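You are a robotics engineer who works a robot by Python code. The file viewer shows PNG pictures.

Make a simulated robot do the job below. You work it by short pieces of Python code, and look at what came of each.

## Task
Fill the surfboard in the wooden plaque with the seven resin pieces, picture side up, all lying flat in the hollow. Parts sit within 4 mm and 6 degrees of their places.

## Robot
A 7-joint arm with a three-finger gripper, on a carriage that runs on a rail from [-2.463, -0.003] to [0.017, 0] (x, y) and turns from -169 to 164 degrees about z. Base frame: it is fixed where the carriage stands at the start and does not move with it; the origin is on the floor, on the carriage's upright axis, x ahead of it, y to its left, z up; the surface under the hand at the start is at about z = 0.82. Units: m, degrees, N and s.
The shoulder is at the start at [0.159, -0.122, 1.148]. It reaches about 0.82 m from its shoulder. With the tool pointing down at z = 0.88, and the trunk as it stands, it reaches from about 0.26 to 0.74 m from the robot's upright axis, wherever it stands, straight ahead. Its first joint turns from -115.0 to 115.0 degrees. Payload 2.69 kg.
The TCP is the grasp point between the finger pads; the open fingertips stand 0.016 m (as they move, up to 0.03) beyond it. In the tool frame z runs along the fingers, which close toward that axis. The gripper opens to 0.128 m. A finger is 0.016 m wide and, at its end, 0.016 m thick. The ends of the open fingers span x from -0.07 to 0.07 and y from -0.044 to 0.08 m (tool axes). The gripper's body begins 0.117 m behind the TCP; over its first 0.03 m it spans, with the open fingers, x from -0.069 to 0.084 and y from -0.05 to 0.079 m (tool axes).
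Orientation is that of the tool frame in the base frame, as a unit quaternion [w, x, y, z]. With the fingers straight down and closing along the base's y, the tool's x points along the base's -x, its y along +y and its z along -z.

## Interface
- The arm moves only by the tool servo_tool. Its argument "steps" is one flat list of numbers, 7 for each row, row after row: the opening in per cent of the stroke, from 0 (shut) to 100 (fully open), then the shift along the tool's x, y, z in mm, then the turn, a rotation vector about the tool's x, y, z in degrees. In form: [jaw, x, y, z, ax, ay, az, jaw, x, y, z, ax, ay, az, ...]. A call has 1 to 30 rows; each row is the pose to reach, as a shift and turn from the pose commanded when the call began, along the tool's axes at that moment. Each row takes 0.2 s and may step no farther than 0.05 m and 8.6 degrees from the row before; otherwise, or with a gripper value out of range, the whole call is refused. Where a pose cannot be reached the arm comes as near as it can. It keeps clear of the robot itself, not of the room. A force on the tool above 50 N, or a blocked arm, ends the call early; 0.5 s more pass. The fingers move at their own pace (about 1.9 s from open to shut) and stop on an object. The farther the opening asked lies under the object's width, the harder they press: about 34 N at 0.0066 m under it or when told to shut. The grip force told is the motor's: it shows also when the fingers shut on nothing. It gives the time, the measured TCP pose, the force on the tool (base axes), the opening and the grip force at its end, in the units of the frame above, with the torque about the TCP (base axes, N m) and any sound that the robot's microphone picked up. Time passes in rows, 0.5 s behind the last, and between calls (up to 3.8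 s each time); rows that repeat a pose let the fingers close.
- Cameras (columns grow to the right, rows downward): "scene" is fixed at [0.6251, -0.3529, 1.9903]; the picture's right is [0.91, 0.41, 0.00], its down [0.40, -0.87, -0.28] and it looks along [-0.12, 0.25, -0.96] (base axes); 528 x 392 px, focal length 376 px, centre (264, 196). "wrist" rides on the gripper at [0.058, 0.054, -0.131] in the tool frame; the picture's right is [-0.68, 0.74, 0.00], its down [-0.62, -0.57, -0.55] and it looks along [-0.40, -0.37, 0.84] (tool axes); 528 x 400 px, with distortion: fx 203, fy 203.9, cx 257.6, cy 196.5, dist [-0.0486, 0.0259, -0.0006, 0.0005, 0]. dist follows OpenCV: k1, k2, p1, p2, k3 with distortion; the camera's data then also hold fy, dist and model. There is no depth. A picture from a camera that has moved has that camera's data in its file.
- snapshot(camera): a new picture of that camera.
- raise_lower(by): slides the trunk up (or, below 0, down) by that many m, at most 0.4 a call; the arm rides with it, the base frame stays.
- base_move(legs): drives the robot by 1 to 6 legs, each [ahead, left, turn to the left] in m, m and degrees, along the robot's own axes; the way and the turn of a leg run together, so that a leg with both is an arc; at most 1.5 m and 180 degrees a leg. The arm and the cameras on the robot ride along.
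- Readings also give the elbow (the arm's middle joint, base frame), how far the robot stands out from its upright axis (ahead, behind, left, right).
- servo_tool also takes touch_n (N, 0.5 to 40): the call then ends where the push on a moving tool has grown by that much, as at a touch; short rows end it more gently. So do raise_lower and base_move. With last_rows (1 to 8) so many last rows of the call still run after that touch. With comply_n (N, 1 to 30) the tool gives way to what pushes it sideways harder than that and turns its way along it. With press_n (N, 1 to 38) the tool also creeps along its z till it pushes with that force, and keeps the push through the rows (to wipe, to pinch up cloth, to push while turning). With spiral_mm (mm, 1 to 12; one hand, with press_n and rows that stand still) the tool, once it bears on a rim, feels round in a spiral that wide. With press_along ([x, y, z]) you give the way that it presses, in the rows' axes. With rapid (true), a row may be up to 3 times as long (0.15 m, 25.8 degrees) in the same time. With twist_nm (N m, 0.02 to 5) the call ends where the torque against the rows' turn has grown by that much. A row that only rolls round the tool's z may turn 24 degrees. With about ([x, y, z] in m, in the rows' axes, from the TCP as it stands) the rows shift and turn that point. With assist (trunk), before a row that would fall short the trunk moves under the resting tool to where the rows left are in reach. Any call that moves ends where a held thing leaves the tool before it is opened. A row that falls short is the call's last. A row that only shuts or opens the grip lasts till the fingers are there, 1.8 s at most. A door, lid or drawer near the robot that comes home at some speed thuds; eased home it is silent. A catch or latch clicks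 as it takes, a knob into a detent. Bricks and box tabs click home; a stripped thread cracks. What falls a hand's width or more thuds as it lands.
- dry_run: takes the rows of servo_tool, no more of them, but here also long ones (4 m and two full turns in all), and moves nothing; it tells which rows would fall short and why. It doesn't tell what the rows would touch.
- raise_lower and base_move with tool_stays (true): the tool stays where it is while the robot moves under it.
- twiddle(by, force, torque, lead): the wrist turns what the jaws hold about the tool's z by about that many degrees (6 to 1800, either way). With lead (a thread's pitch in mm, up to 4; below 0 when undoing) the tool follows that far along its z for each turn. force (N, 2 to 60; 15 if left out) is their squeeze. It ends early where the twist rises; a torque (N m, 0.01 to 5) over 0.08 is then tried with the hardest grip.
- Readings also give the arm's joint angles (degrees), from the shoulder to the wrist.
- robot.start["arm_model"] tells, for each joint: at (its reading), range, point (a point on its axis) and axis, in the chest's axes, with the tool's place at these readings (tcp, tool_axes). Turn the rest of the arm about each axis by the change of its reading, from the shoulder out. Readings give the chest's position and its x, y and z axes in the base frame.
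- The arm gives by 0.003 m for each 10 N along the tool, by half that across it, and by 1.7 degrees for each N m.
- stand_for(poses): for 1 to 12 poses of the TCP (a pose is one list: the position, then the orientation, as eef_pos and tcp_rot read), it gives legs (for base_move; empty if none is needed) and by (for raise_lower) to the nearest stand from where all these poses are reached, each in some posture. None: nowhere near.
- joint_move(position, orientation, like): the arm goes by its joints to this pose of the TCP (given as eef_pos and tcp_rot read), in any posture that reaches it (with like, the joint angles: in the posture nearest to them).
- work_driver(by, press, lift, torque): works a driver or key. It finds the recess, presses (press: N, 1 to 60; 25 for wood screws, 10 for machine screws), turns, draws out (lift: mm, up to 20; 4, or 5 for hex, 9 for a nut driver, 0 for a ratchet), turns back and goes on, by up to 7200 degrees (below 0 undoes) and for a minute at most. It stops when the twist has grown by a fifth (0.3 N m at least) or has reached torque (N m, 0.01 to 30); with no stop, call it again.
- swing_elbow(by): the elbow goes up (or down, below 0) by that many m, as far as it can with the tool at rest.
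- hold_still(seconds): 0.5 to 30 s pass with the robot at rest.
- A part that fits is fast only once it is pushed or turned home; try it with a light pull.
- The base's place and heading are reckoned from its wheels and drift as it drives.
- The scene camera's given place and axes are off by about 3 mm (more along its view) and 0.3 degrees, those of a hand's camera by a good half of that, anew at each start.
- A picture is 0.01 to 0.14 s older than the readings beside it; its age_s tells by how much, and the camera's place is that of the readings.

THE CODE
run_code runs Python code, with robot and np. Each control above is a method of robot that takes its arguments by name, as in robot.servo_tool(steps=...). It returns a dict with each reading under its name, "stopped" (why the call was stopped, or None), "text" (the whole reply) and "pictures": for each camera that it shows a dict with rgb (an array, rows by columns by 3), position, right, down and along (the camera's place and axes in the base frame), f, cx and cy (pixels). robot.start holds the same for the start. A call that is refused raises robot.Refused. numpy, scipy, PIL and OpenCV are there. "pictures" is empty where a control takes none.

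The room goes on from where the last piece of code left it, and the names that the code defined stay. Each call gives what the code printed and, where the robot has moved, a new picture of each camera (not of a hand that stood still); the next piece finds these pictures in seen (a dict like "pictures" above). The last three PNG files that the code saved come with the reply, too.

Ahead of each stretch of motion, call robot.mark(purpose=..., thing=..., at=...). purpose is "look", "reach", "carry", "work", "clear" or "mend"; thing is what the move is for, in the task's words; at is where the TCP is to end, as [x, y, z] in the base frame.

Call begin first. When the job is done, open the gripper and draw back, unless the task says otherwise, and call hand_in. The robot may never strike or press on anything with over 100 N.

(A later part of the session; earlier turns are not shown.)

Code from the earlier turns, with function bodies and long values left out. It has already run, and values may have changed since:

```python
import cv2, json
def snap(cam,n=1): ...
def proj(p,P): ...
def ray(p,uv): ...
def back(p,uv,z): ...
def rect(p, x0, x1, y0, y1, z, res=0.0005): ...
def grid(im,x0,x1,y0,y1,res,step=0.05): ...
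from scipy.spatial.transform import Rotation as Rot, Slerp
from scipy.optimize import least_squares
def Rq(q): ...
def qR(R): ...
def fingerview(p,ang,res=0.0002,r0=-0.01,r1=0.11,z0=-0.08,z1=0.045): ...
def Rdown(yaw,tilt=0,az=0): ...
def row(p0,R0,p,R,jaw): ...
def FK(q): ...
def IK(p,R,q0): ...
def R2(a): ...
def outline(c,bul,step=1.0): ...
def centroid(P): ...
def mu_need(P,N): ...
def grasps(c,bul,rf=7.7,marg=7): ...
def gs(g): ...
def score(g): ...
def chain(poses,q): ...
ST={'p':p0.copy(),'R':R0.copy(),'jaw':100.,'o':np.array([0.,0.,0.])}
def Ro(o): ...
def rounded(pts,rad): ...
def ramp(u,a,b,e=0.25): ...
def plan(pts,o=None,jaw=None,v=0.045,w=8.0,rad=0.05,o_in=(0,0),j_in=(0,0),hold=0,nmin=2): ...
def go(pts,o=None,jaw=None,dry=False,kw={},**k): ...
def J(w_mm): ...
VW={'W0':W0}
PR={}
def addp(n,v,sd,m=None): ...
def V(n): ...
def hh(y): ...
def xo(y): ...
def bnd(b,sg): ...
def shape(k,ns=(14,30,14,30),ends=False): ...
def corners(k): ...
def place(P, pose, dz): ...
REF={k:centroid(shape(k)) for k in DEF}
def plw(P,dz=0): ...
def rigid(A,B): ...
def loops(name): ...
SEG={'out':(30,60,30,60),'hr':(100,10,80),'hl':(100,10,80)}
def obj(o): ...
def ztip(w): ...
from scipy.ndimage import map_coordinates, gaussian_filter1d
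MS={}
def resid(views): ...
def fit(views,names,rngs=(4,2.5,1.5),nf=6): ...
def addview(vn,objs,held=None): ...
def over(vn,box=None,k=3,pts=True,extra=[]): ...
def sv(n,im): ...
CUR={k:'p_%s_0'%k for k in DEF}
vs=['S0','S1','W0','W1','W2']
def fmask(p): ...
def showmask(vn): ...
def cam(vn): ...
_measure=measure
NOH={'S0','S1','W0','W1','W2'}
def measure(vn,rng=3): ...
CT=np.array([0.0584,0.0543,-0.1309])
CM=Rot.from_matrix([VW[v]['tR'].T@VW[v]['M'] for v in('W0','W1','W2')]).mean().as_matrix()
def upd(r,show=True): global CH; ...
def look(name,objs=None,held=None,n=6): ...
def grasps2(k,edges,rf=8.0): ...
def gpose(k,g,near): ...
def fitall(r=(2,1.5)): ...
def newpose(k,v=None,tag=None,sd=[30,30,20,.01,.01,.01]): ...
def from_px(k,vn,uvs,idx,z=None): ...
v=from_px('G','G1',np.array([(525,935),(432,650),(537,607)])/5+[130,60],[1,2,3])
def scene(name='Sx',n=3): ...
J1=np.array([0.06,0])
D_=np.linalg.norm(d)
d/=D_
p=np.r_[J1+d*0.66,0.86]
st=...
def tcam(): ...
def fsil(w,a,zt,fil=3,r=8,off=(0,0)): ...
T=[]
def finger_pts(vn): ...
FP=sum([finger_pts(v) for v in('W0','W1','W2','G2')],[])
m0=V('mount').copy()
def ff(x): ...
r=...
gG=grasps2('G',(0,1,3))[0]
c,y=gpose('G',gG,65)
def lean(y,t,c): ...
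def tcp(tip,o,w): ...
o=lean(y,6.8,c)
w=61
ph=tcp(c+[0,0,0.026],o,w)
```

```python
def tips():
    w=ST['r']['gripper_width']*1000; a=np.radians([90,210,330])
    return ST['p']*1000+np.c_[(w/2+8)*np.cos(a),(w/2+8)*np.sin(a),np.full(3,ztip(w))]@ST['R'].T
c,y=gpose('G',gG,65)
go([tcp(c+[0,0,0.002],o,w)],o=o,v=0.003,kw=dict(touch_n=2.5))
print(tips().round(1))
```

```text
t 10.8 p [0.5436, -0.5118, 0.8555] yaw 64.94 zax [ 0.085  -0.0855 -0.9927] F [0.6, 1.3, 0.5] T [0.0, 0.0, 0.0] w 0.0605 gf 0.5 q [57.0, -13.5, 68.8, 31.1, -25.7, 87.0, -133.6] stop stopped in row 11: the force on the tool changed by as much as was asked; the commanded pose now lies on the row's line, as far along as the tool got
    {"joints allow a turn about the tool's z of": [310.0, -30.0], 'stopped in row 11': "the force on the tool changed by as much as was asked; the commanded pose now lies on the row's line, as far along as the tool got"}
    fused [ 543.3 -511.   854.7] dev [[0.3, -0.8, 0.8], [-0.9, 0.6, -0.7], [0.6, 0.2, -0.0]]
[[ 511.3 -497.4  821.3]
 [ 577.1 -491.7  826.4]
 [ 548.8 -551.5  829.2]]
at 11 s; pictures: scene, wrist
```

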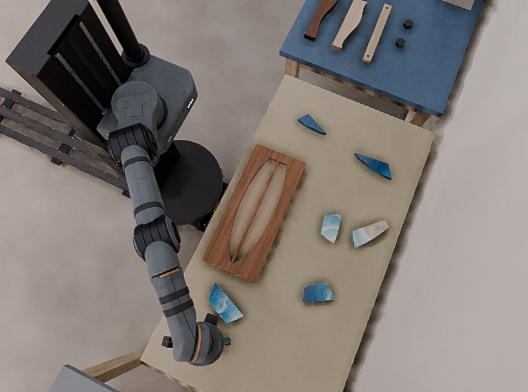

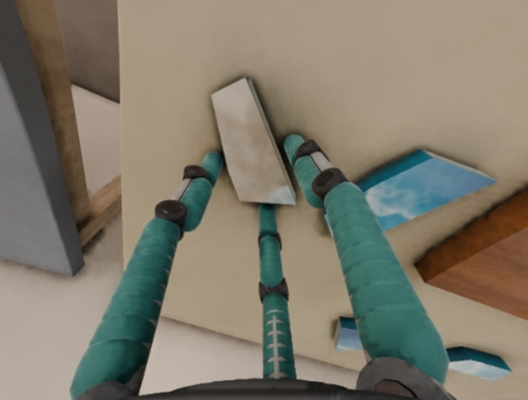

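```python
look('G4'); NOH.add('G4'); vs.append('G4')
fitall((2.5,1.5)); print(V(CUR['G']).round(2),V('v_G4').round(2))
c,y=gpose('G',gG,65); wg=2*(gG['R']-8)
pe=tcp(c+[-0.052,0.019,0.008],y,wg)
robot.mark(purpose='work',thing='sand-coloured tail resin piece (G), drawn into reach and gripped',at=list(map(float,pe)))
go([ST['p']+[-0.008,0.003,0.002],pe],o=y,jaw=J(wg+4),v=0.009,j_in=(0,0.03))
print(tips().round(1))
v=V(CUR['G']).copy(); v[:2]+=[-52,19]; newpose('G',v)
look('G5'); NOH.add('G5'); fit(['G5'],['v_G5',CUR['G']],(6,3,1.5)); print(V(CUR['G']).round(2),V('v_G5').round(2),gpose('G',gG,65))
sv('a',over('G5',(130,60,400,280),4))
```

```text
fit n 2541 med 0.075
z [821.2   16.25  23.95   8.  ]
pl [ 486.73 -102.55    1.28]
rect [ 88.16 207.06 179.05   3.59]
cl [1.09 1.73]
mount [-1.16 -0.7   1.14 -0.07  0.24  0.05]
intr [-0.2  -0.53 -0.26]
[ 530.8  -523.18  135.49   -0.     -0.      0.  ] [-0.35 -0.21  0.07  0.01 -0.03 -0.01]
t 12.8 p [0.4907, -0.497, 0.8581] yaw 64.11 zax [ 0.0025 -0.0078 -1.    ] F [-0.2, 0.4, 0.3] T [0.01, 0.03, 0.0] w 0.0522 gf 0.3 q [62.8, -18.1, 62.3, 43.7, -25.8, 87.5, -134.4] stop None
    {"joints allow a turn about the tool's z of": [320.0, -30.0]}
    fused [ 491.3 -496.1  858.4] dev [[-0.6, -0.9, -0.3], [0.5, 1.1, -0.2], [0.1, -0.2, 0.5]]
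[[ 460.7 -481.5  828.5]
 [ 519.6 -477.2  828.6]
 [ 493.9 -530.4  829. ]]
fit n 144 med 0.086
[ 479.42 -504.86  135.61   -0.     -0.      0.  ] [-0.01  0.29 -0.37 -0.03 -0.    0.02] (array([ 0.4933026 , -0.49635331,  0.8211991 ]), np.float64(64.3664131051318))
at 13 s; pictures: scene, wrist, a.png
```

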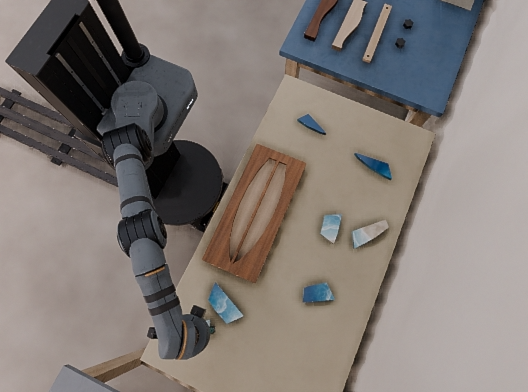

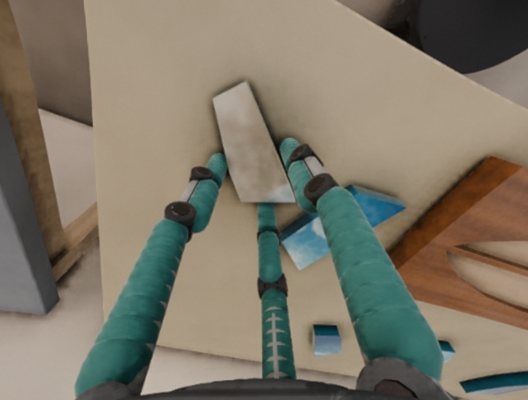

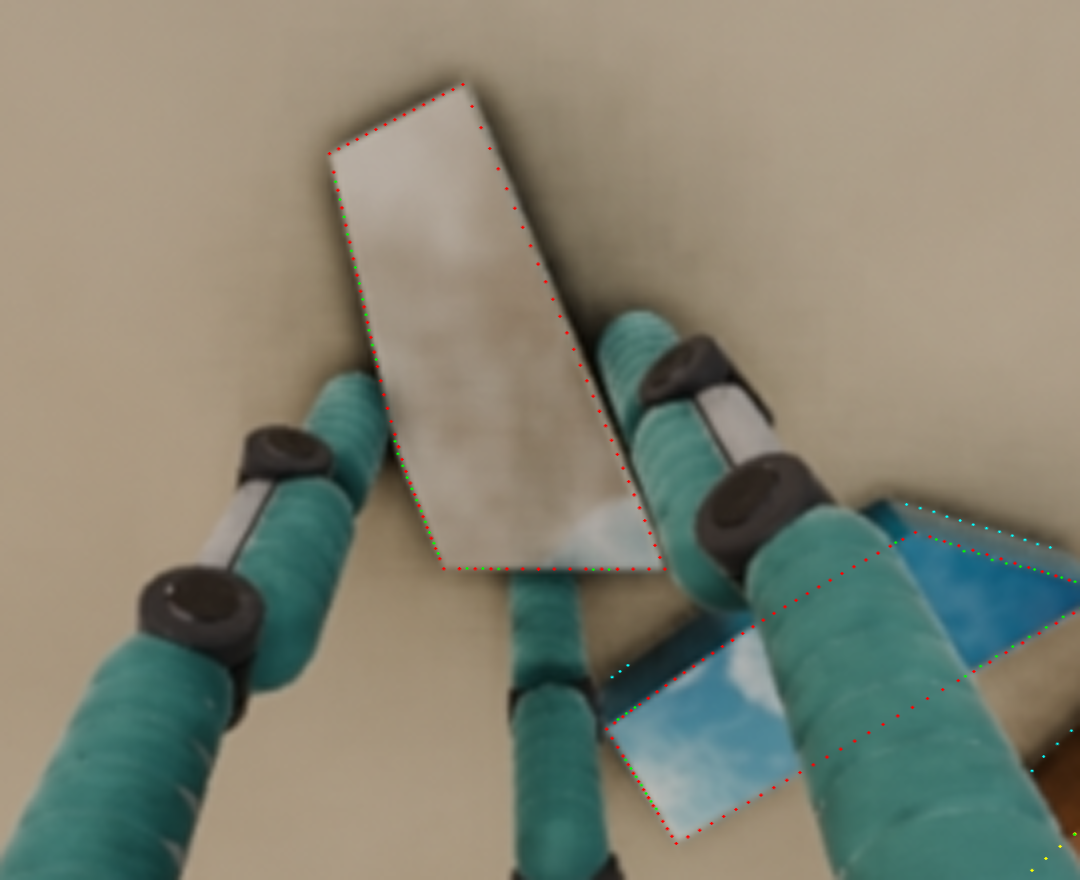

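```python
def grip(w_mm,p=None,o=None,n=3):
    p=ST['p'] if p is None else p; o=ST['o'] if o is None else np.array((o,0,0) if not np.ndim(o) else o,float)
    r=robot.servo_tool(steps=[float(x) for x in row(ST['p'],ST['R'],p,Ro(o),J(w_mm))]*n); ST['jaw']=J(w_mm); ST['o']=o; return upd(r)
def nominal(k,dz=0): return np.r_[plw(REF[k])[0,:2],V('pl')[2],V('z')[2]-V('z')[3]+dz,0,0]
def yawnow():
    y=np.degrees(np.arctan2(-ST['R'][0,1],ST['R'][1,1])); return ST['o'][0]+(y-ST['o'][0]+180)%360-180
def tool_for(v,vt,near=0):
    # tool position and yaw that take a held piece from pose v to pose vt
    dth=near+(vt[2]-v[2]-near+180)%360-180
    return np.r_[vt[:2]+R2(dth)@(ST['p'][:2]*1000-v[:2]),ST['p'][2]*1000+vt[3]-v[3]]/1000, yawnow()+dth
grip(wg-6,ST['p']+[0.0005,0,0.0006])
newpose('G'); look('G6'); NOH.add('G6'); fit(['G6'],['v_G6',CUR['G']],(4,2,1.5)); print(V(CUR['G']).round(2))
assert ST['r']['grip_force']>10
vt=nominal('G',V('z')[3]+8); p,y=tool_for(V(CUR['G']),vt); print(p,y)
robot.mark(purpose='carry',thing='sand-coloured tail resin piece (G)',at=list(map(float,p-[0,0,0.016])))
go([np.r_[ST['p'][:2],0.93],np.r_[p[:2],0.93],p],o=y,o_in=(0.025,0.01))
HS=[30,30,20,1.5,1,1]
newpose('G',vt,sd=HS); look('G7',held=CUR['G'])
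sv('a',over('G7'))
```

```text
t 13.9 p [0.4916, -0.4967, 0.86] yaw 64.27 zax [-0.0053  0.0085 -1.    ] F [0.3, 0.5, 0.9] T [0.0, 0.02, 0.02] w 0.0489 gf 19.6 q [60.8, -15.4, 63.9, 40.1, -26.9, 91.2, -136.6] stop None
    {'mean force': [-0.02, 0.04, 0.4], "joints allow a turn about the tool's z of": [320.0, -30.0]}
    fused [ 492.1 -495.9  859.7] dev [[-0.5, -0.8, 0.3], [-0.3, 1.3, -0.2], [0.8, -0.5, -0.1]]
fit n 155 med 0.1
[ 478.87 -503.7   135.67   -0.     -0.      0.  ]
[0.45656729 0.00663003 0.89161963] -70.19969162145387
t 18.7 p [0.4571, 0.0039, 0.8883] yaw -70.21 zax [-0.0035 -0.0049 -1.    ] F [-0.4, 0.1, -0.6] T [0.02, 0.01, -0.01] w 0.0489 gf 19.0 q [46.9, -69.4, 21.0, 118.4, -12.6, 47.5, 80.4] stop None
    {"joints allow a turn about the tool's z of": [90.0, -250.0]}
    fused [456.4   4.8 888. ] dev [[0.7, -0.9, 0.3], [-1.3, 0.8, -0.8], [0.6, 0.1, 0.6]]
at 19 s; pictures: scene, wrist, a.png
```

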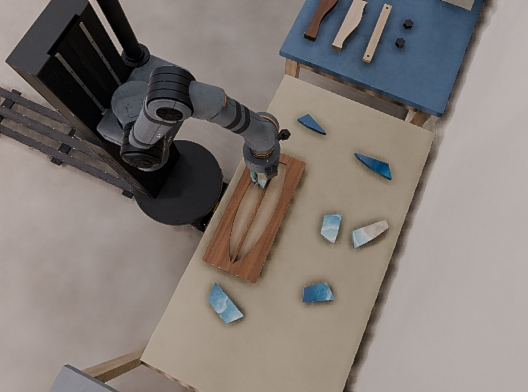

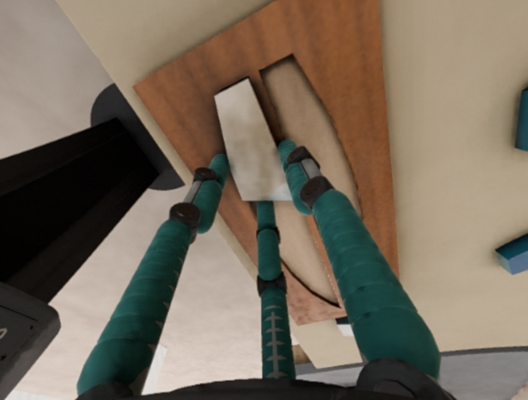

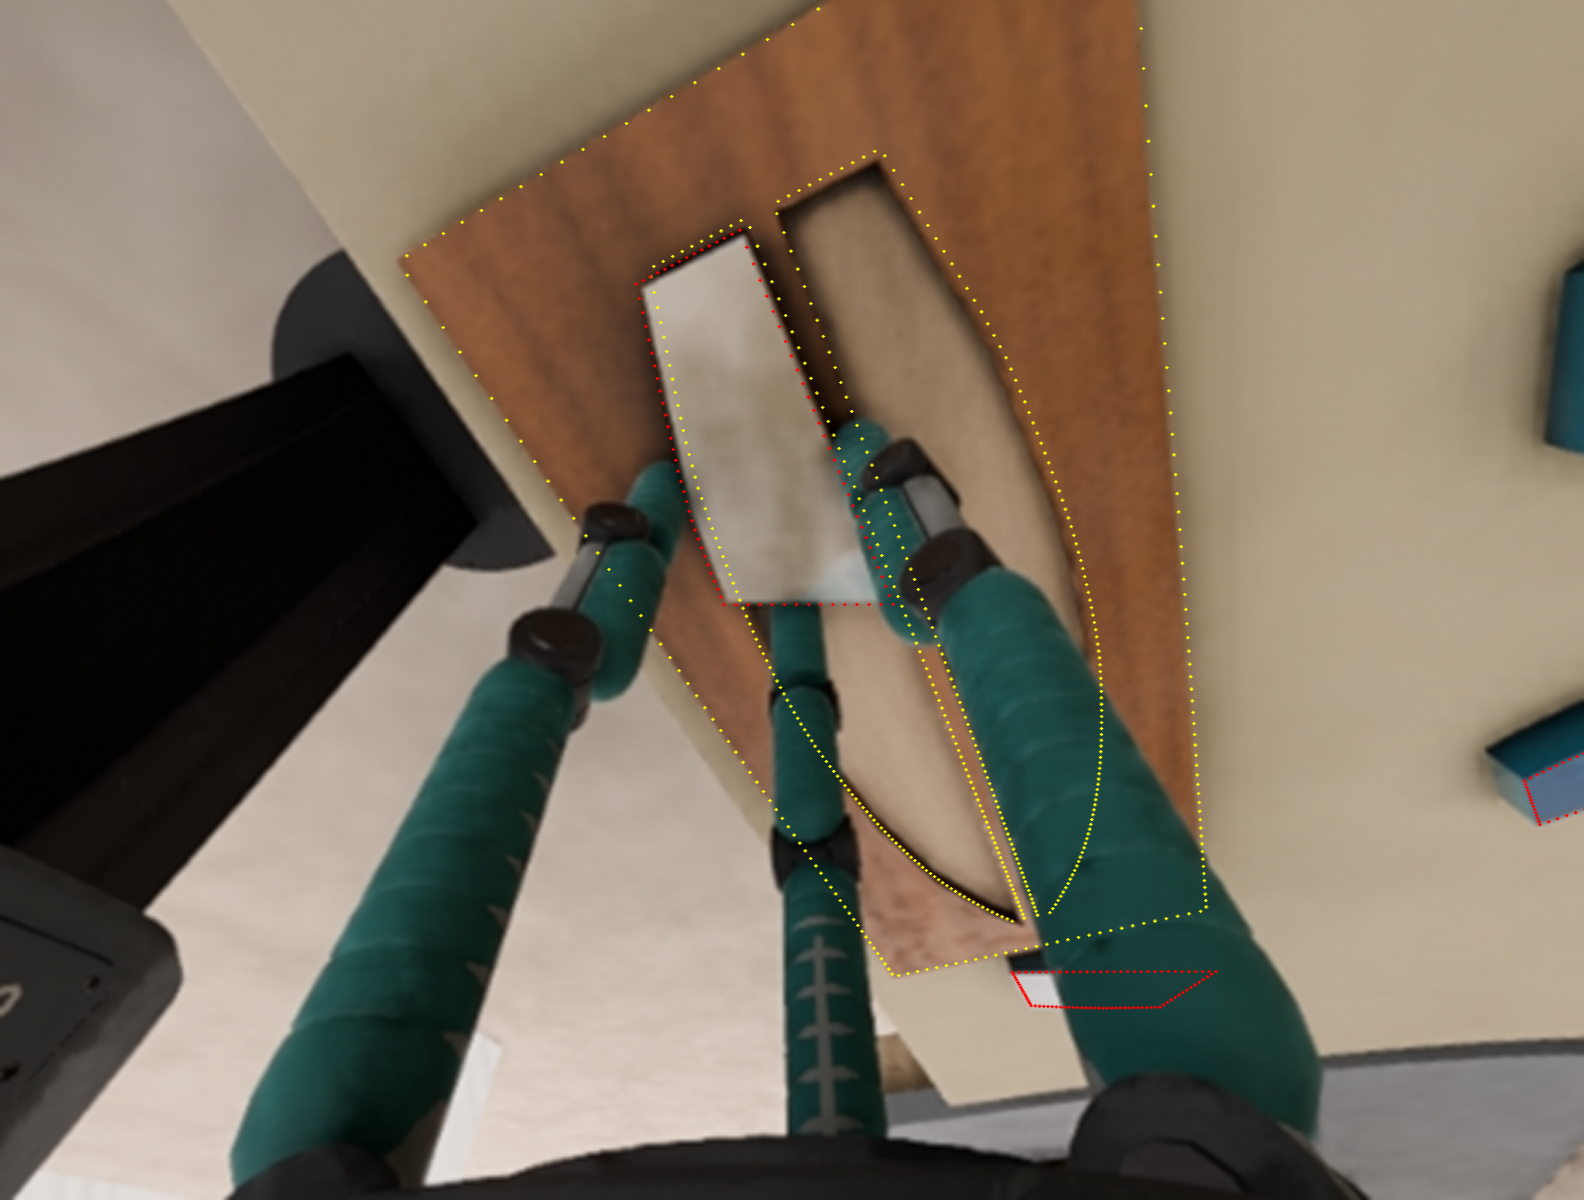

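```python
def carry_pose(pose,va,vb):
    a,b=cam(va),cam(vb); Ma=np.c_[a['right'],a['down'],a['along']]; Mb=np.c_[b['right'],b['down'],b['along']]; R=Mb@Ma.T; v=V(pose)
    P=R@(np.r_[v[:2],V('z')[0]+v[3]]-a['position']*1000)+b['position']*1000
    ex=R@np.r_[R2(v[2])[:,0],0]; n=R@np.r_[-np.radians(v[4:6]),1]
    return np.r_[P[:2],np.degrees(np.arctan2(ex[1],ex[0])),P[2]-V('z')[0],-np.degrees(n[:2]/n[2])]
def setheld(k,va,vb,sd=[3,3,3,.4,.3,.3]):
    src=[o for o in VW[va]['objs'] if o[2]==k][0]; addp(CUR[k],carry_pose(src,va,vb),sd)
setheld('G','G6','G7'); print(V(CUR['G']).round(2))
vs+=['G7']; NOH-={'G2','W2'}
PR['rect'][0][2]=176.5
fitall((4,3,2,1.5)); print(V('h').round(1),V('cuts').round(2),V('v_G7').round(2))
print(V(CUR['G']).round(2),carry_pose('p_G_3','G6','G7').round(2),nominal('G').round(2))
sv('a',over('G7',(120,20,410,340),4))
sv('b',over('G2',(380,180,528,340),7))
def rview(vn,dz,x0=-70,x1=70,y0=-190,y1=190,res=.25,gam=0.6,ov=True):
    xs=np.arange(x0,x1,res); ys=np.arange(y1,y0,-res); X,Y=np.meshgrid(xs,ys)
    uv=proj(cam(vn),plw(np.c_[X.ravel(),Y.ravel()],dz)/1000).reshape(*X.shape,2).astype(np.float32)
    im=(255*(np.clip(cv2.remap(VW[vn]['rgb'].astype(np.float32),uv[...,0],uv[...,1],cv2.INTER_CUBIC),0,255)/255)**gam).astype(np.uint8)
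    if ov:
        for q in np.vstack([loops('hr'),loops('hl')]): cv2.circle(im,(int((q[0]-x0)/res*16),int((y1-q[1])/res*16)),14,(255,255,0),-1,cv2.LINE_AA,4)
    return im
sv('c',rview('G7',0,-70,70,0,190,.16))
```

```text
[ 4.6007e+02  1.9630e+01  1.3500e+00  2.8400e+01 -6.6000e-01 -9.0000e-02]
fit n 3000 med 0.077
z [820.41  16.54  24.76   7.7 ]
pl [ 486.28 -102.35    1.26]
rect [ 88.02 207.37 177.25   3.94]
cl [0.42 1.85]
mount [-1.17 -0.72  1.08 -0.03  0.29  0.03]
intr [-0.21 -0.5  -0.23]
[ 6.1 14.8 22.5 29.3 35.  39.6 43.4 46.7 49.5 51.6 53.4 54.9 56.1 56.3
 56.1 55.5 54.5 52.9 50.9 48.8 46.4 42.7 38.2 33.7 29.3] [-86.15   0.19  11.24  -0.34  70.51   0.44 -63.57   0.51  68.74  -0.33] [ 0.08 -0.03 -0.07 -0.01 -0.   -0.02]
[ 4.6004e+02  2.0910e+01  1.3900e+00  2.8380e+01 -6.7000e-01 -8.0000e-02] [ 4.6013e+02  1.9640e+01  1.3600e+00  2.8450e+01 -6.7000e-01 -9.0000e-02] [459.82  21.72   1.26  17.07   0.     0.  ]
at 19 s; pictures: a.png, b.png, c.png
```

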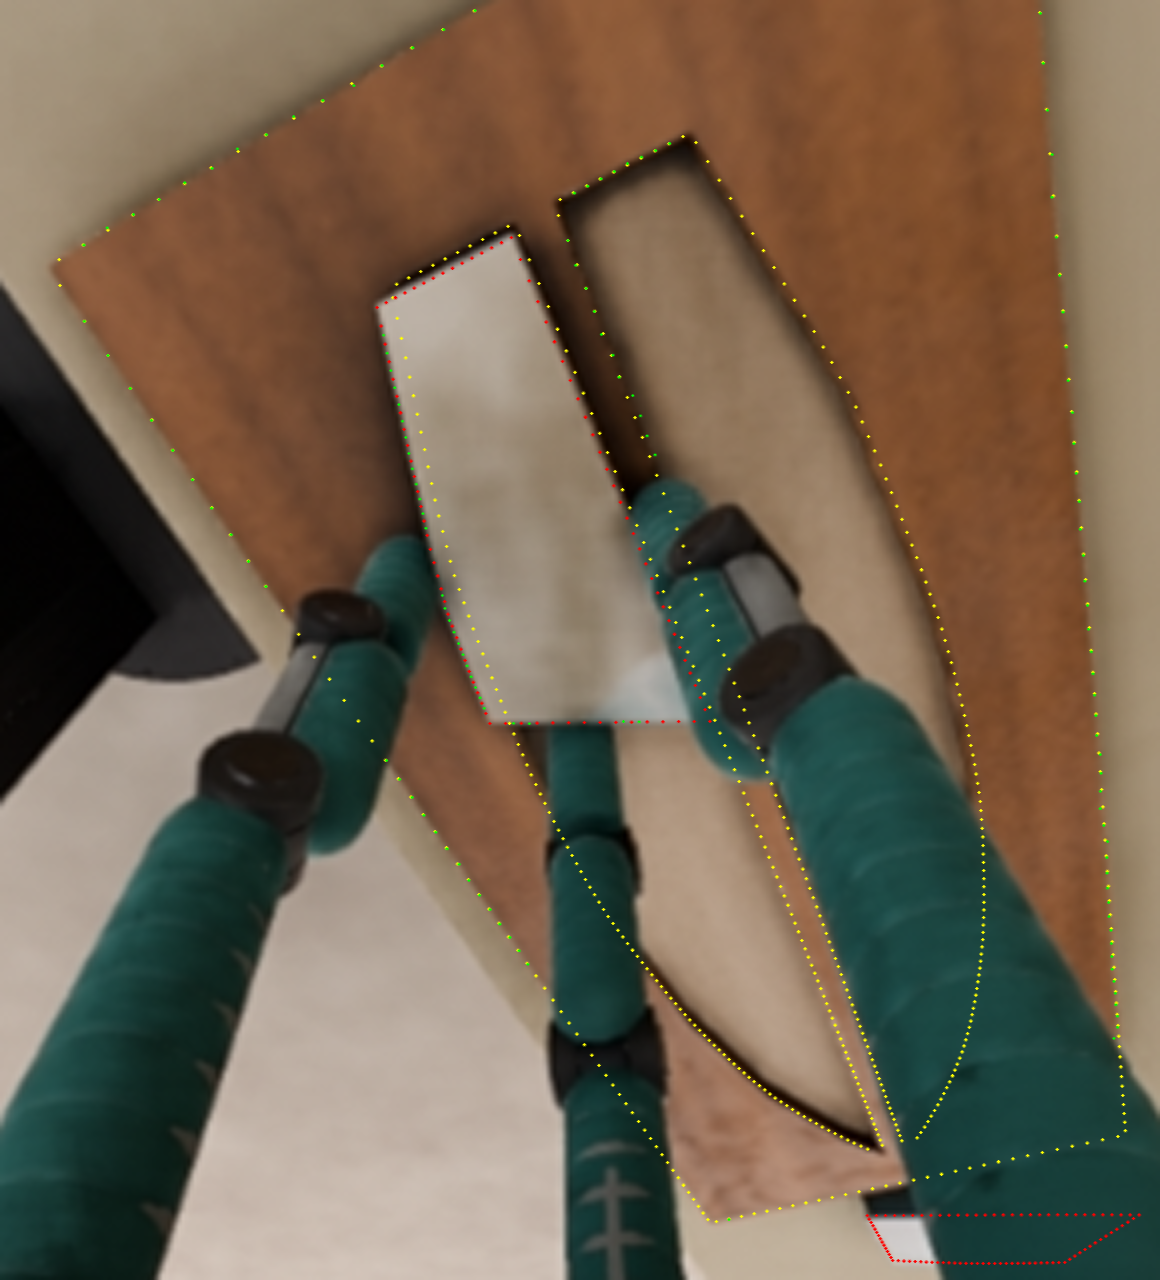

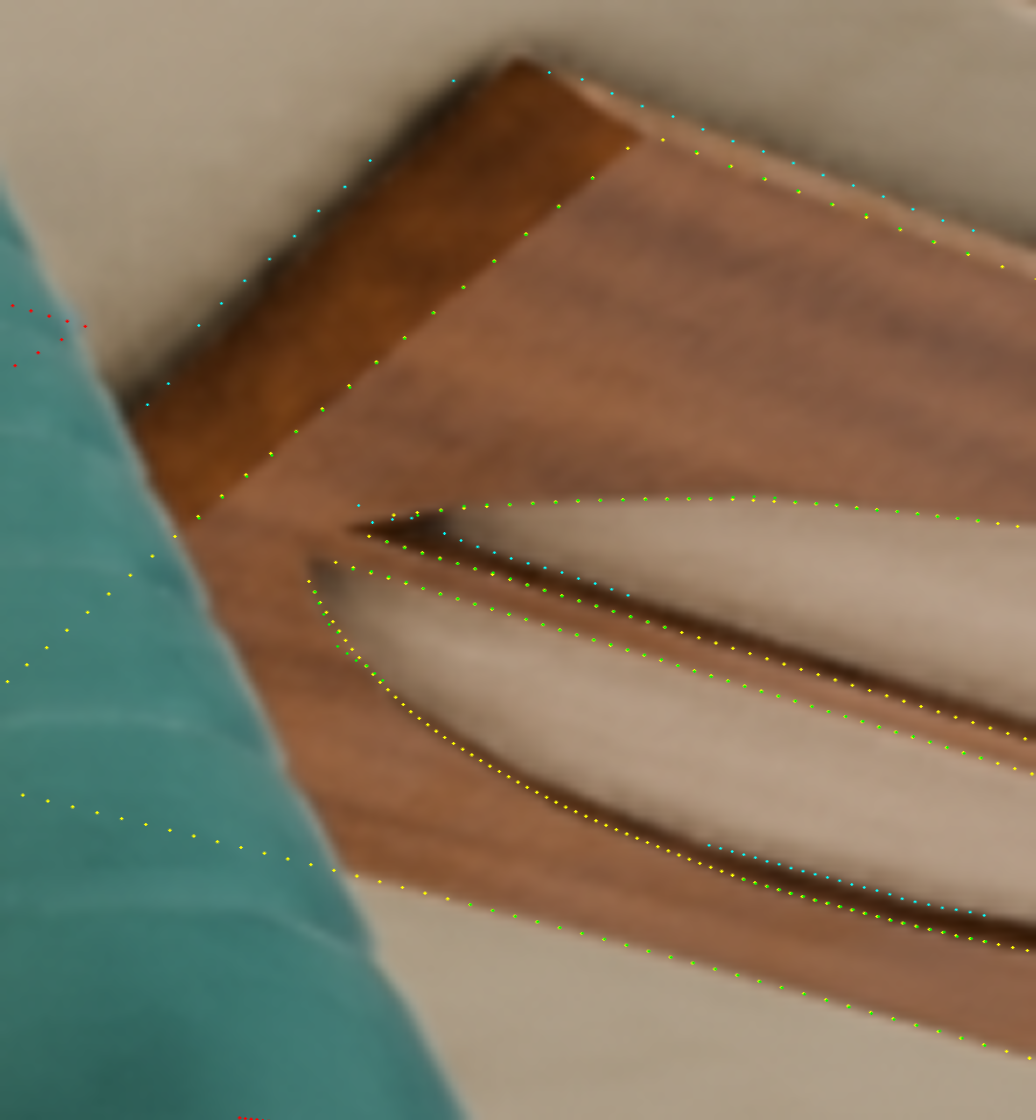

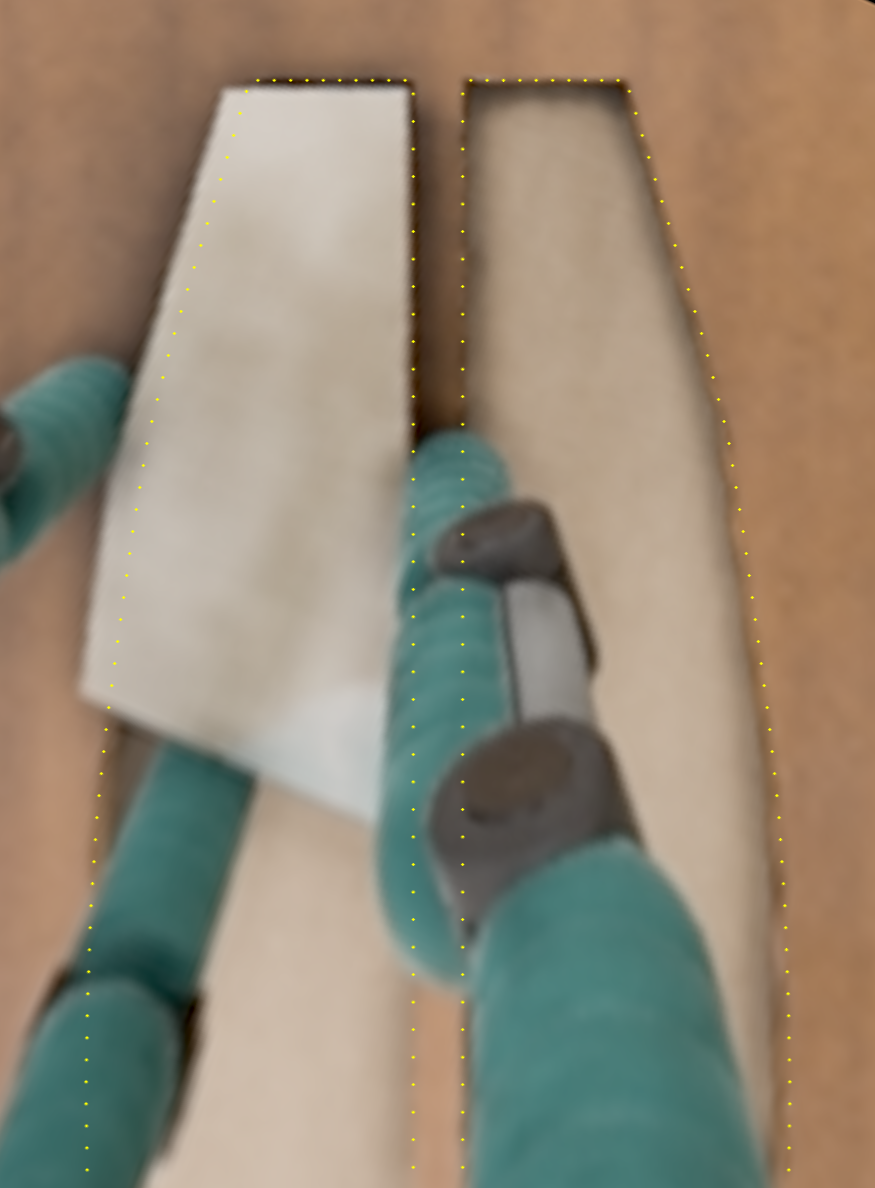

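```python
def sideview(vn,P,zr=(-30,8),res=.125,gam=.55):
    d=np.r_[0,np.cumsum(np.linalg.norm(np.diff(P,axis=0),axis=1))]; u=np.linspace(0,d[-1],500); Q=np.stack([np.interp(u,d,P[:,k]) for k in range(3)],1)
    zs=np.arange(zr[1],zr[0],-res); X=Q[None]+zs[:,None,None]*np.array([0,0,1.]); uv=proj(cam(vn),X/1000).astype(np.float32)
    im=(255*(np.clip(cv2.remap(VW[vn]['rgb'].astype(np.float32),uv[...,0],uv[...,1],cv2.INTER_CUBIC),0,255)/255)**gam).astype(np.uint8)
    for z in range(-28,8,2):
        v=int((zr[1]-z)/res); 
        for x in(30,170,330,480): cv2.line(im,(x,v),(x+(14 if z%10==0 else 5),v),(255,255,0),1)
        cv2.putText(im,str(z),(0,v+4),0,.35,(255,255,0),1)
    cv2.putText(im,vn,(240,14),0,.5,(255,0,0),1); return im
TF=obj('p_F_0')[0]; TG=obj('p_G_1')[0]; TO=obj('out')[0]; HR=obj('hr')[0]; HL=obj('hl')[0]; TE=obj('p_E_0')[0]; TC=obj('p_C_0')[0]
L=[sideview('G2',TF[14:44]),sideview('G4',TF[14:44]),sideview('G5',TF[:14]),sideview('G2',TG[44:58]),sideview('G2',TE[:14]),sideview('G7',TC[44:58]),sideview('G2',TO[:30]),sideview('G2',TO[150:]),sideview('G4',TO[:30]),sideview('G2',HR[5:50]),sideview('G2',HL[150:]),sideview('G7',HL[:40])]
sv('a',np.vstack([np.hstack(L[i:i+3]) for i in range(0,12,3)]))
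```

```text
at 19 s; pictures: a.png
```

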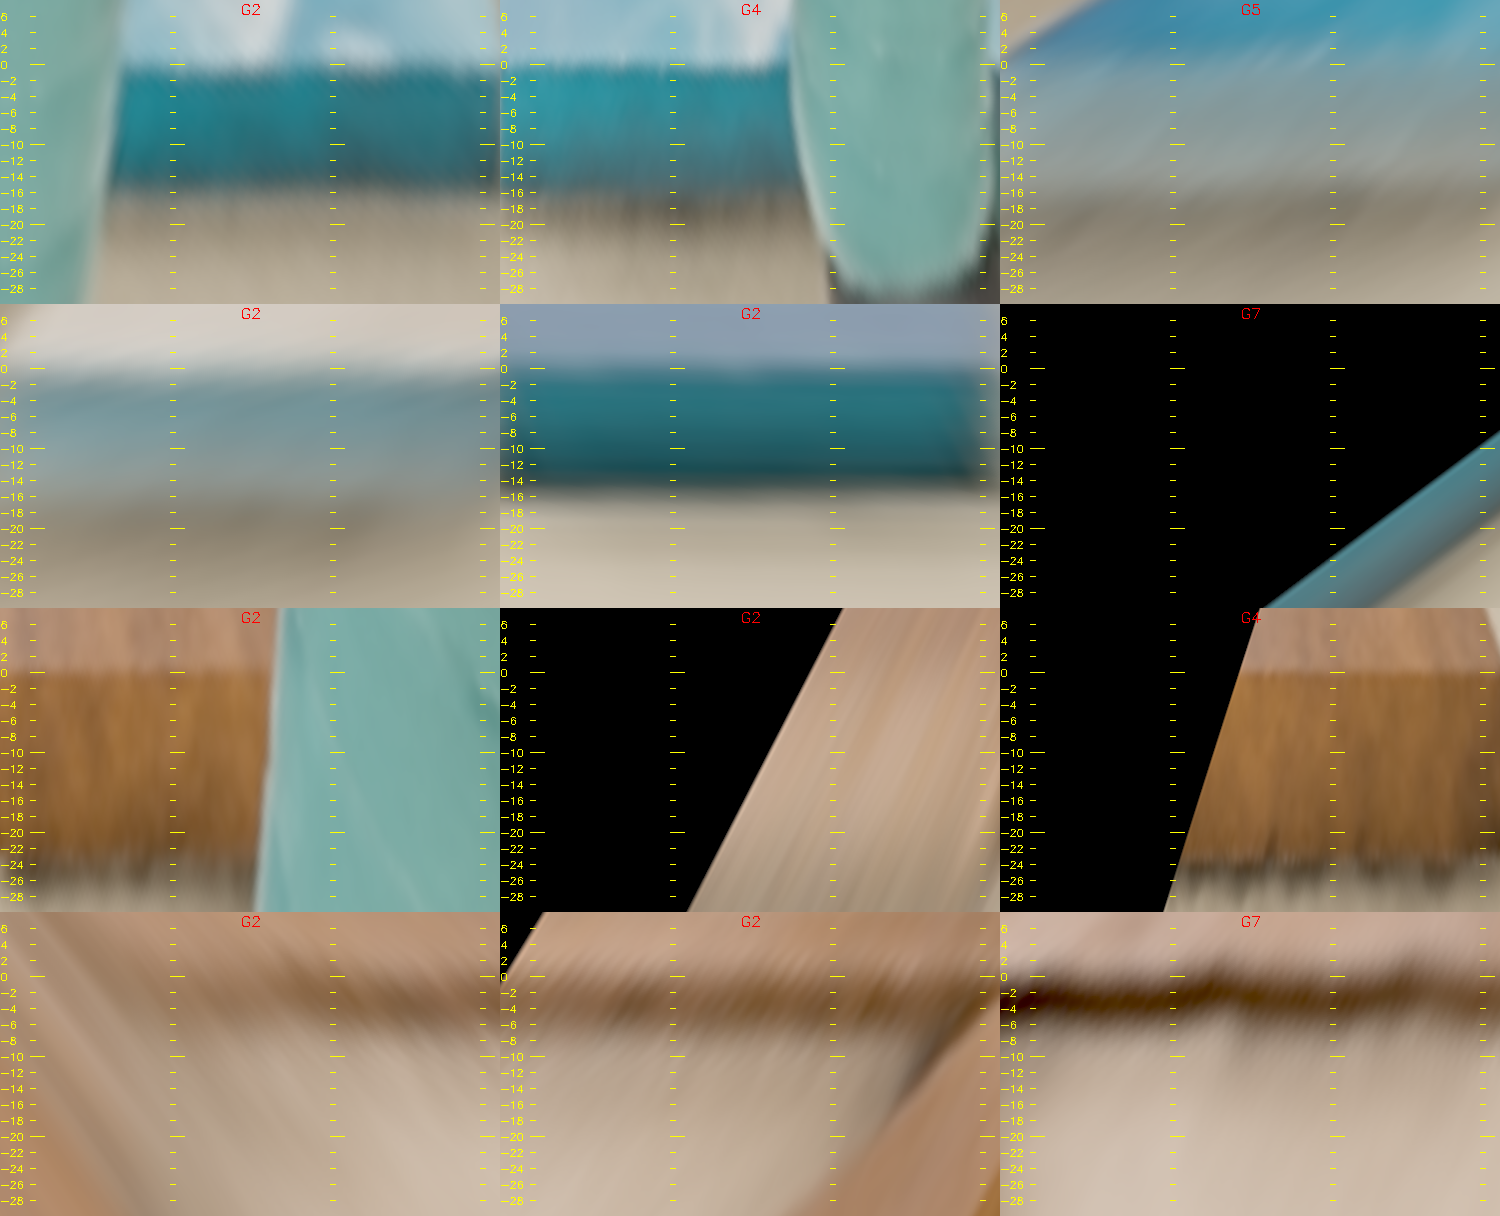

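```python
addp('z',[822,15,23,6],[3,.05,.2,.01])
def measure(vn,rng=3):
    _measure(vn,rng,minw=2.3); a=[m for m in MS[vn] if m[1]==0 and not(vn in NOH and m[0] in('hr','hl'))]
    if vn[0] not in 'SW':
        _measure(vn,rng,minw=1e9)   # nothing new, keeps masks ready
        z=V('z').copy(); PR['z'][0][3]=0.01; ob=globals()['obj']
        globals()['obj']=lambda o:(ob(o)[0],ob(o)[0]-[0,0,.01])
        try: _measure(vn,rng)
        finally: globals()['obj']=ob; PR['z'][0][:]=z
        for m in MS[vn]:
            if m[0] in SEG or m[1]!=0 or m[0][2] not in 'GDFC': continue
            have=[x[2] for x in a if x[0]==m[0]]; k=~np.isin(m[2],have[0] if have else [])
            if k.any(): a.append((m[0],0,m[2][k],m[3][k],m[4][k],m[5][k]*0.7))
    MS[vn]=a
vs+=['G6']; NOH-={'G6','G4','G3'}
fitall((2.5,1.5)); setheld('G','G6','G7',[.3,.3,.3,.2,.2,.2]); fitall((2,1.5))
np.set_printoptions(suppress=True,linewidth=200)
print(V('h').round(1),V('cuts').round(2),V('v_G7').round(2),V('v_G6').round(2))
print(V(CUR['G']).round(2),carry_pose('p_G_3','G6','G7').round(2),nominal('G').round(2))
sv('a',np.hstack([over('G6',(190,60,320,220),6),over('G7',(190,60,320,220),6)]))
sv('c',np.hstack([rview(v,0,res=.3) for v in('G7','G2','W1')]))
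```

```text
fit n 2944 med 0.079
z [822.36  15.    22.94   6.  ]
pl [ 486.32 -102.4     1.28]
rect [ 88.02 207.15 177.09   3.91]
cl [0.37 1.78]
mount [-1.17 -0.72  1.07 -0.06  0.29  0.01]
intr [-0.15 -0.48 -0.32]
fit n 2944 med 0.079
z [822.33  15.    22.94   6.  ]
pl [ 486.24 -102.37    1.29]
rect [ 88.03 207.15 177.08   3.91]
cl [0.37 1.8 ]
mount [-1.17 -0.72  1.06 -0.06  0.29 -0.  ]
intr [-0.16 -0.46 -0.31]
[ 5.3 15.1 23.2 29.8 35.3 39.7 43.4 46.7 49.5 51.6 53.3 54.9 56.  56.3 56.  55.4 54.2 52.5 50.5 48.6 46.2 42.5 38.  33.5 29.2] [-86.21   0.2   11.1   -0.34  70.46   0.44 -64.64   0.51  67.55  -0.34] [ 0.07  0.03 -0.04 -0.    0.02 -0.02] [-0.25 -0.02  0.33 -0.01 -0.02  0.03]
[460.12  21.5    1.09  28.67  -0.69  -0.08] [459.99  21.53   1.05  28.62  -0.67  -0.08] [459.72  21.69   1.29  16.94   0.     0.  ]
at 19 s; pictures: a.png, c.png
```

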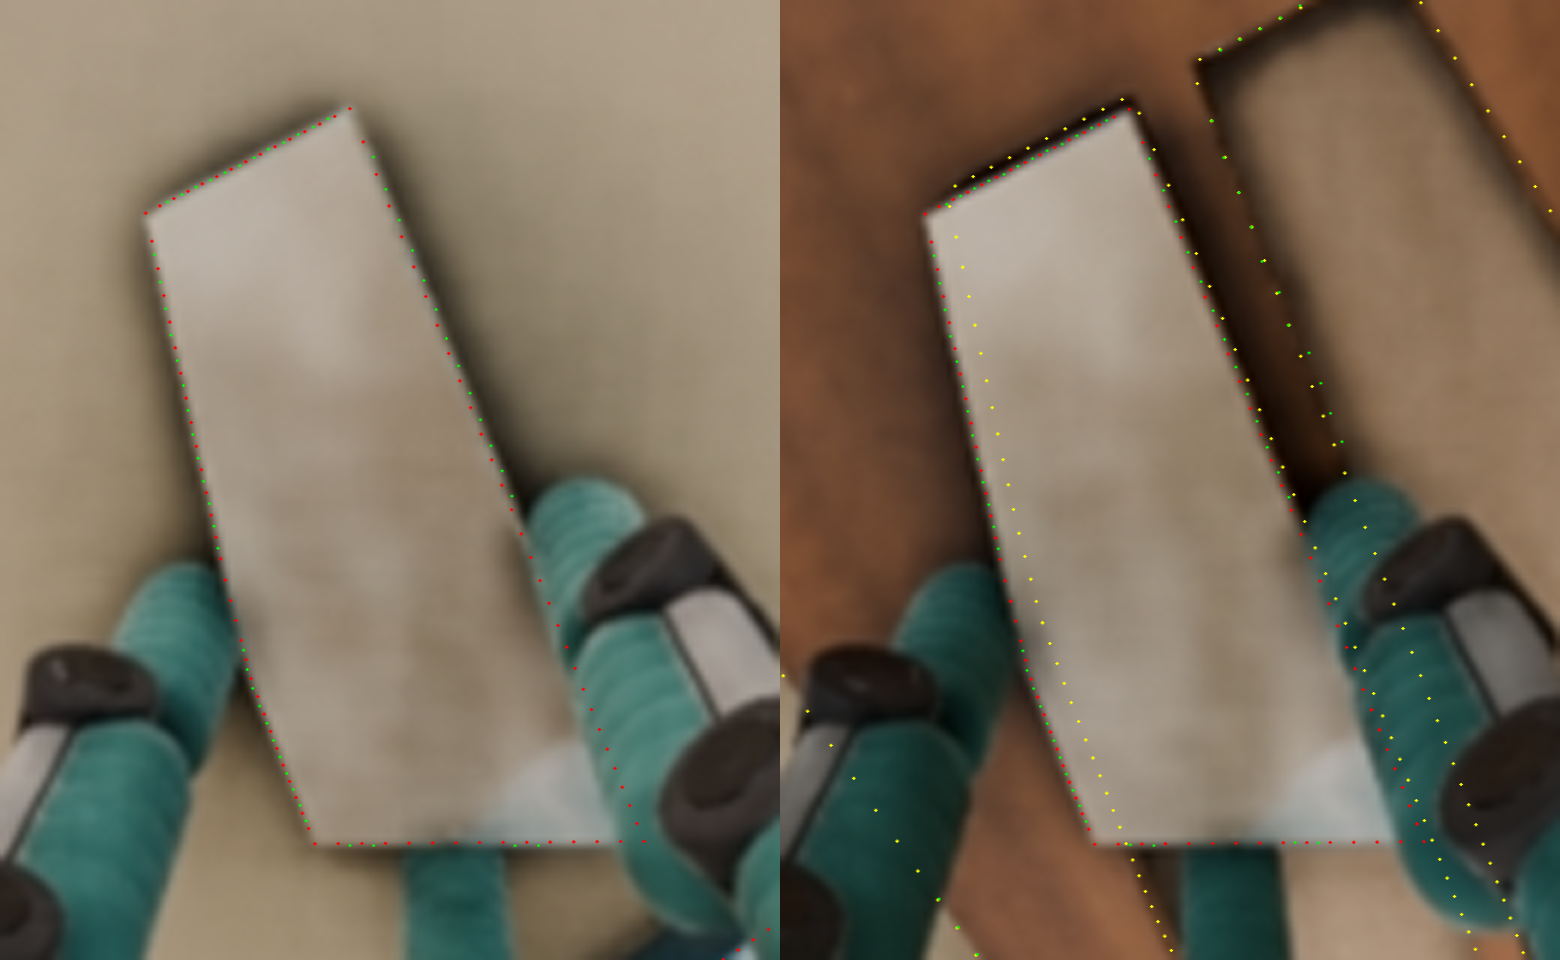

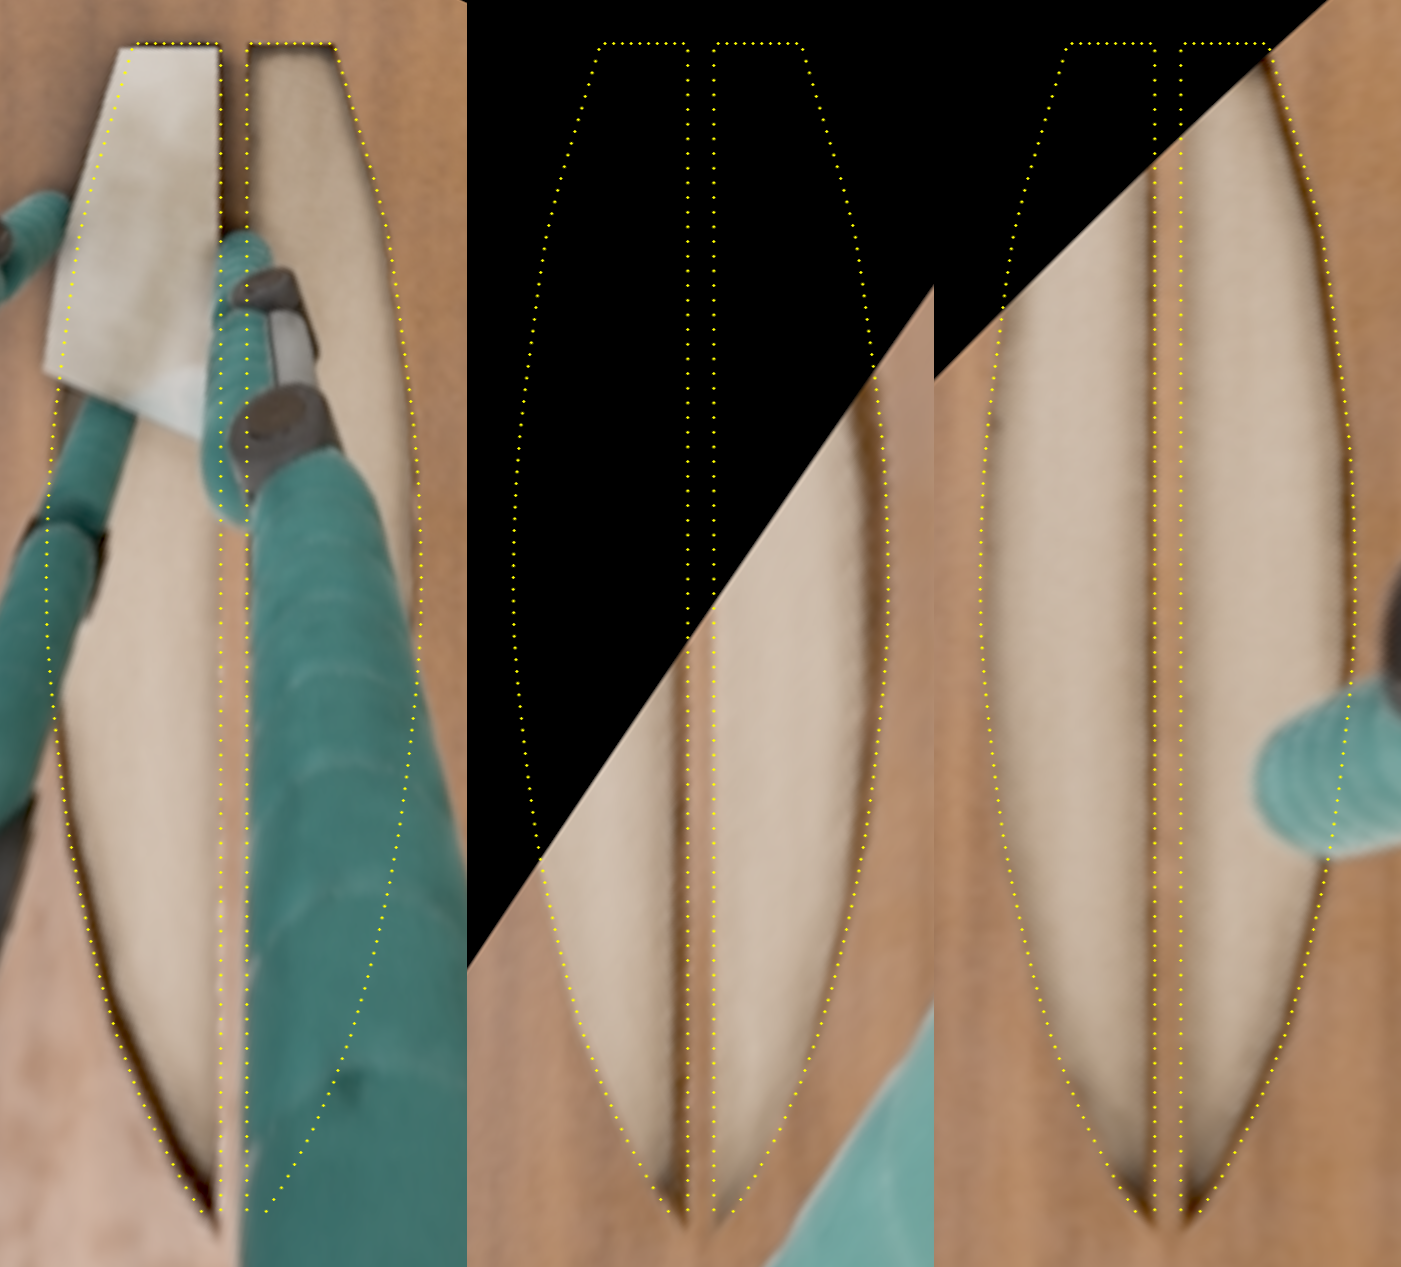

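```python
CMD={'p':ST['p'].copy(),'R':ST['R'].copy()}
def servo(rows,**kw):
    r=robot.servo_tool(steps=[float(x) for q in rows for x in q],**kw); upd(r); q=np.array(rows[-1],float)
    if r['stopped']:
        import re; m=re.search(r'row (\d+)',r['stopped']); q=np.array(rows[int(m.group(1))-1] if m else q,float)
    ST['jaw']=q[0]; p=CMD['p']+CMD['R']@q[1:4]/1000; R=CMD['R']@Rot.from_rotvec(np.radians(q[4:])).as_matrix()
    e=Rot.from_matrix(ST['R']@R.T).as_rotvec(); print('    meas-cmd',((ST['p']-p)*1000).round(1),np.degrees(e).round(2))
    free=r['stopped'] or any(k in kw for k in('press_n','comply_n'))
    CMD['p']=p+(ST['p']-p)*(1 if free else 0.6); CMD['R']=Rot.from_rotvec(e*(0.3 if np.linalg.norm(e)<0.02 else 1)).as_matrix()@R
    return r
def go(pts,o=None,jaw=None,dry=False,kw={},pre=[],**k):
    keep=ST['p'],ST['R']; ST['p'],ST['R']=CMD['p'],CMD['R']
    try: rows,o1,j1=plan(pts,o,jaw,**k)
    finally: ST['p'],ST['R']=keep
    rows=pre+rows; assert len(rows)<=30,len(rows)
    d=robot.dry_run(steps=[float(x) for r in rows for x in r])['text']
    if dry or 'every row' not in d:
        print(len(rows),d)
        if dry: return
        raise RuntimeError('short')
    r=servo(rows,**kw); ST['o']=o1; return r
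def grip(w_mm,dp=(0,0,0),n=3):
    return servo([[J(w_mm),*(CMD['R'].T@np.array(dp,float)),0,0,0]]*n)
def T6(v):
    return np.r_[v[:2],V('z')[0]+v[3]]/1000, Rot.from_rotvec(np.radians([v[5],-v[4],0])).as_matrix()@Rot.from_euler('z',v[2],degrees=True).as_matrix()
def toolpose(vn):
    p=VW[vn]; d=V('v_'+vn); M=p['M']@cv2.Rodrigues(np.radians(d[3:]))[0]; R=M@CM.T
    return p['position']+p['M']@d[:3]/1000-R@CT,R
def tgt(k,dx=0,dy=0,dz=0,dth=0,tx=0,ty=0):
    v=nominal(k,dz); v[:2]+=R2(V('pl')[2])@[dx,dy]; v[2]+=dth; v[4:]=tx,ty; return v
def prows(k,vn,targets,jaw=None):
    tp,tR=toolpose(vn); pa,Ra=T6(V(CUR[k])); rows=[]
    for vt in targets:
        pb,Rb=T6(vt); D=Rb@Ra.T; rows.append(row(tp,tR,pb+D@(tp-pa),D@tR,ST['jaw'] if jaw is None else jaw))
    return rows
def err(k):
    e=V(CUR[k])-nominal(k); e[:2]=R2(-V('pl')[2])@e[:2]; e[2]=(e[2]+180)%360-180; print(k,'off its place (x,y,deg,z,tilts)',e.round(2)); return e
def lookheld(k,vn,va,sd=[.5,.5,.5,.3,.3,.3],rng=(3,2,1.5)):
    newpose(k); look(vn,held=CUR[k])
    for r_ in rng:
        setheld(k,va,vn,[3,3,3,2,1,1]); fit([vn],['v_'+vn,CUR[k]],(r_,))
    setheld(k,va,vn,sd); fit([vn],[CUR[k]],(2,1.5)); print('view',V('v_'+vn).round(2),'slip',(V(CUR[k])-PR[CUR[k]][1]).round(2)); return err(k)
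rows=prows('G','G7',[tgt('G',-.3,-3,10.5),tgt('G',-.5,-5,8),tgt('G',-.5,-5,5.5),tgt('G',-.5,-5,3.5),tgt('G',-.3,-3.5,2),tgt('G',-.1,-1.5,1.5)])
print(np.round(rows,1))
servo(rows,touch_n=3)
lookheld('G','G8','G7'); sv('a',over('G8',(120,10,410,330),4))
```

```text
[[34.  -2.4 -1.9  1.3 -0.7 -0.2 -0.2]
 [34.  -4.2 -2.7  3.8 -0.7 -0.2 -0.2]
 [34.  -4.2 -2.7  6.3 -0.7 -0.2 -0.2]
 [34.  -4.2 -2.7  8.3 -0.7 -0.2 -0.2]
 [34.  -2.8 -2.   9.8 -0.7 -0.2 -0.2]
 [34.  -1.  -1.2 10.3 -0.7 -0.2 -0.2]]
t 20.2 p [0.4552, 0.0036, 0.8778] yaw -69.80 zax [ 0.0089 -0.0013 -1.    ] F [-0.2, 0.2, -0.4] T [-0.05, 0.02, 0.03] w 0.0489 gf 19.6 q [47.7, -70.3, 22.0, 120.1, -11.6, 43.4, 81.3] stop None
    {"joints allow a turn about the tool's z of": [90.0, -250.0]}
    fused [455.4   3.3 877.7] dev [[-0.2, 0.3, 0.1], [-0.4, -0.7, -0.4], [0.6, 0.4, 0.3]]
    meas-cmd [-0.1 -0.1 -0.1] [ 0.12 -0.07  0.21]
fit n 172 med 0.063
fit n 177 med 0.066
fit n 175 med 0.063
fit n 174 med 0.072
view [ 0.17  0.32  0.03 -0.    0.   -0.02] slip [-0.16 -0.01  0.    0.17 -0.04 -0.03]
G off its place (x,y,deg,z,tilts) [-0.47 -1.74  0.2   1.76  0.02  0.1 ]
at 20 s; pictures: scene, wrist, a.png
```

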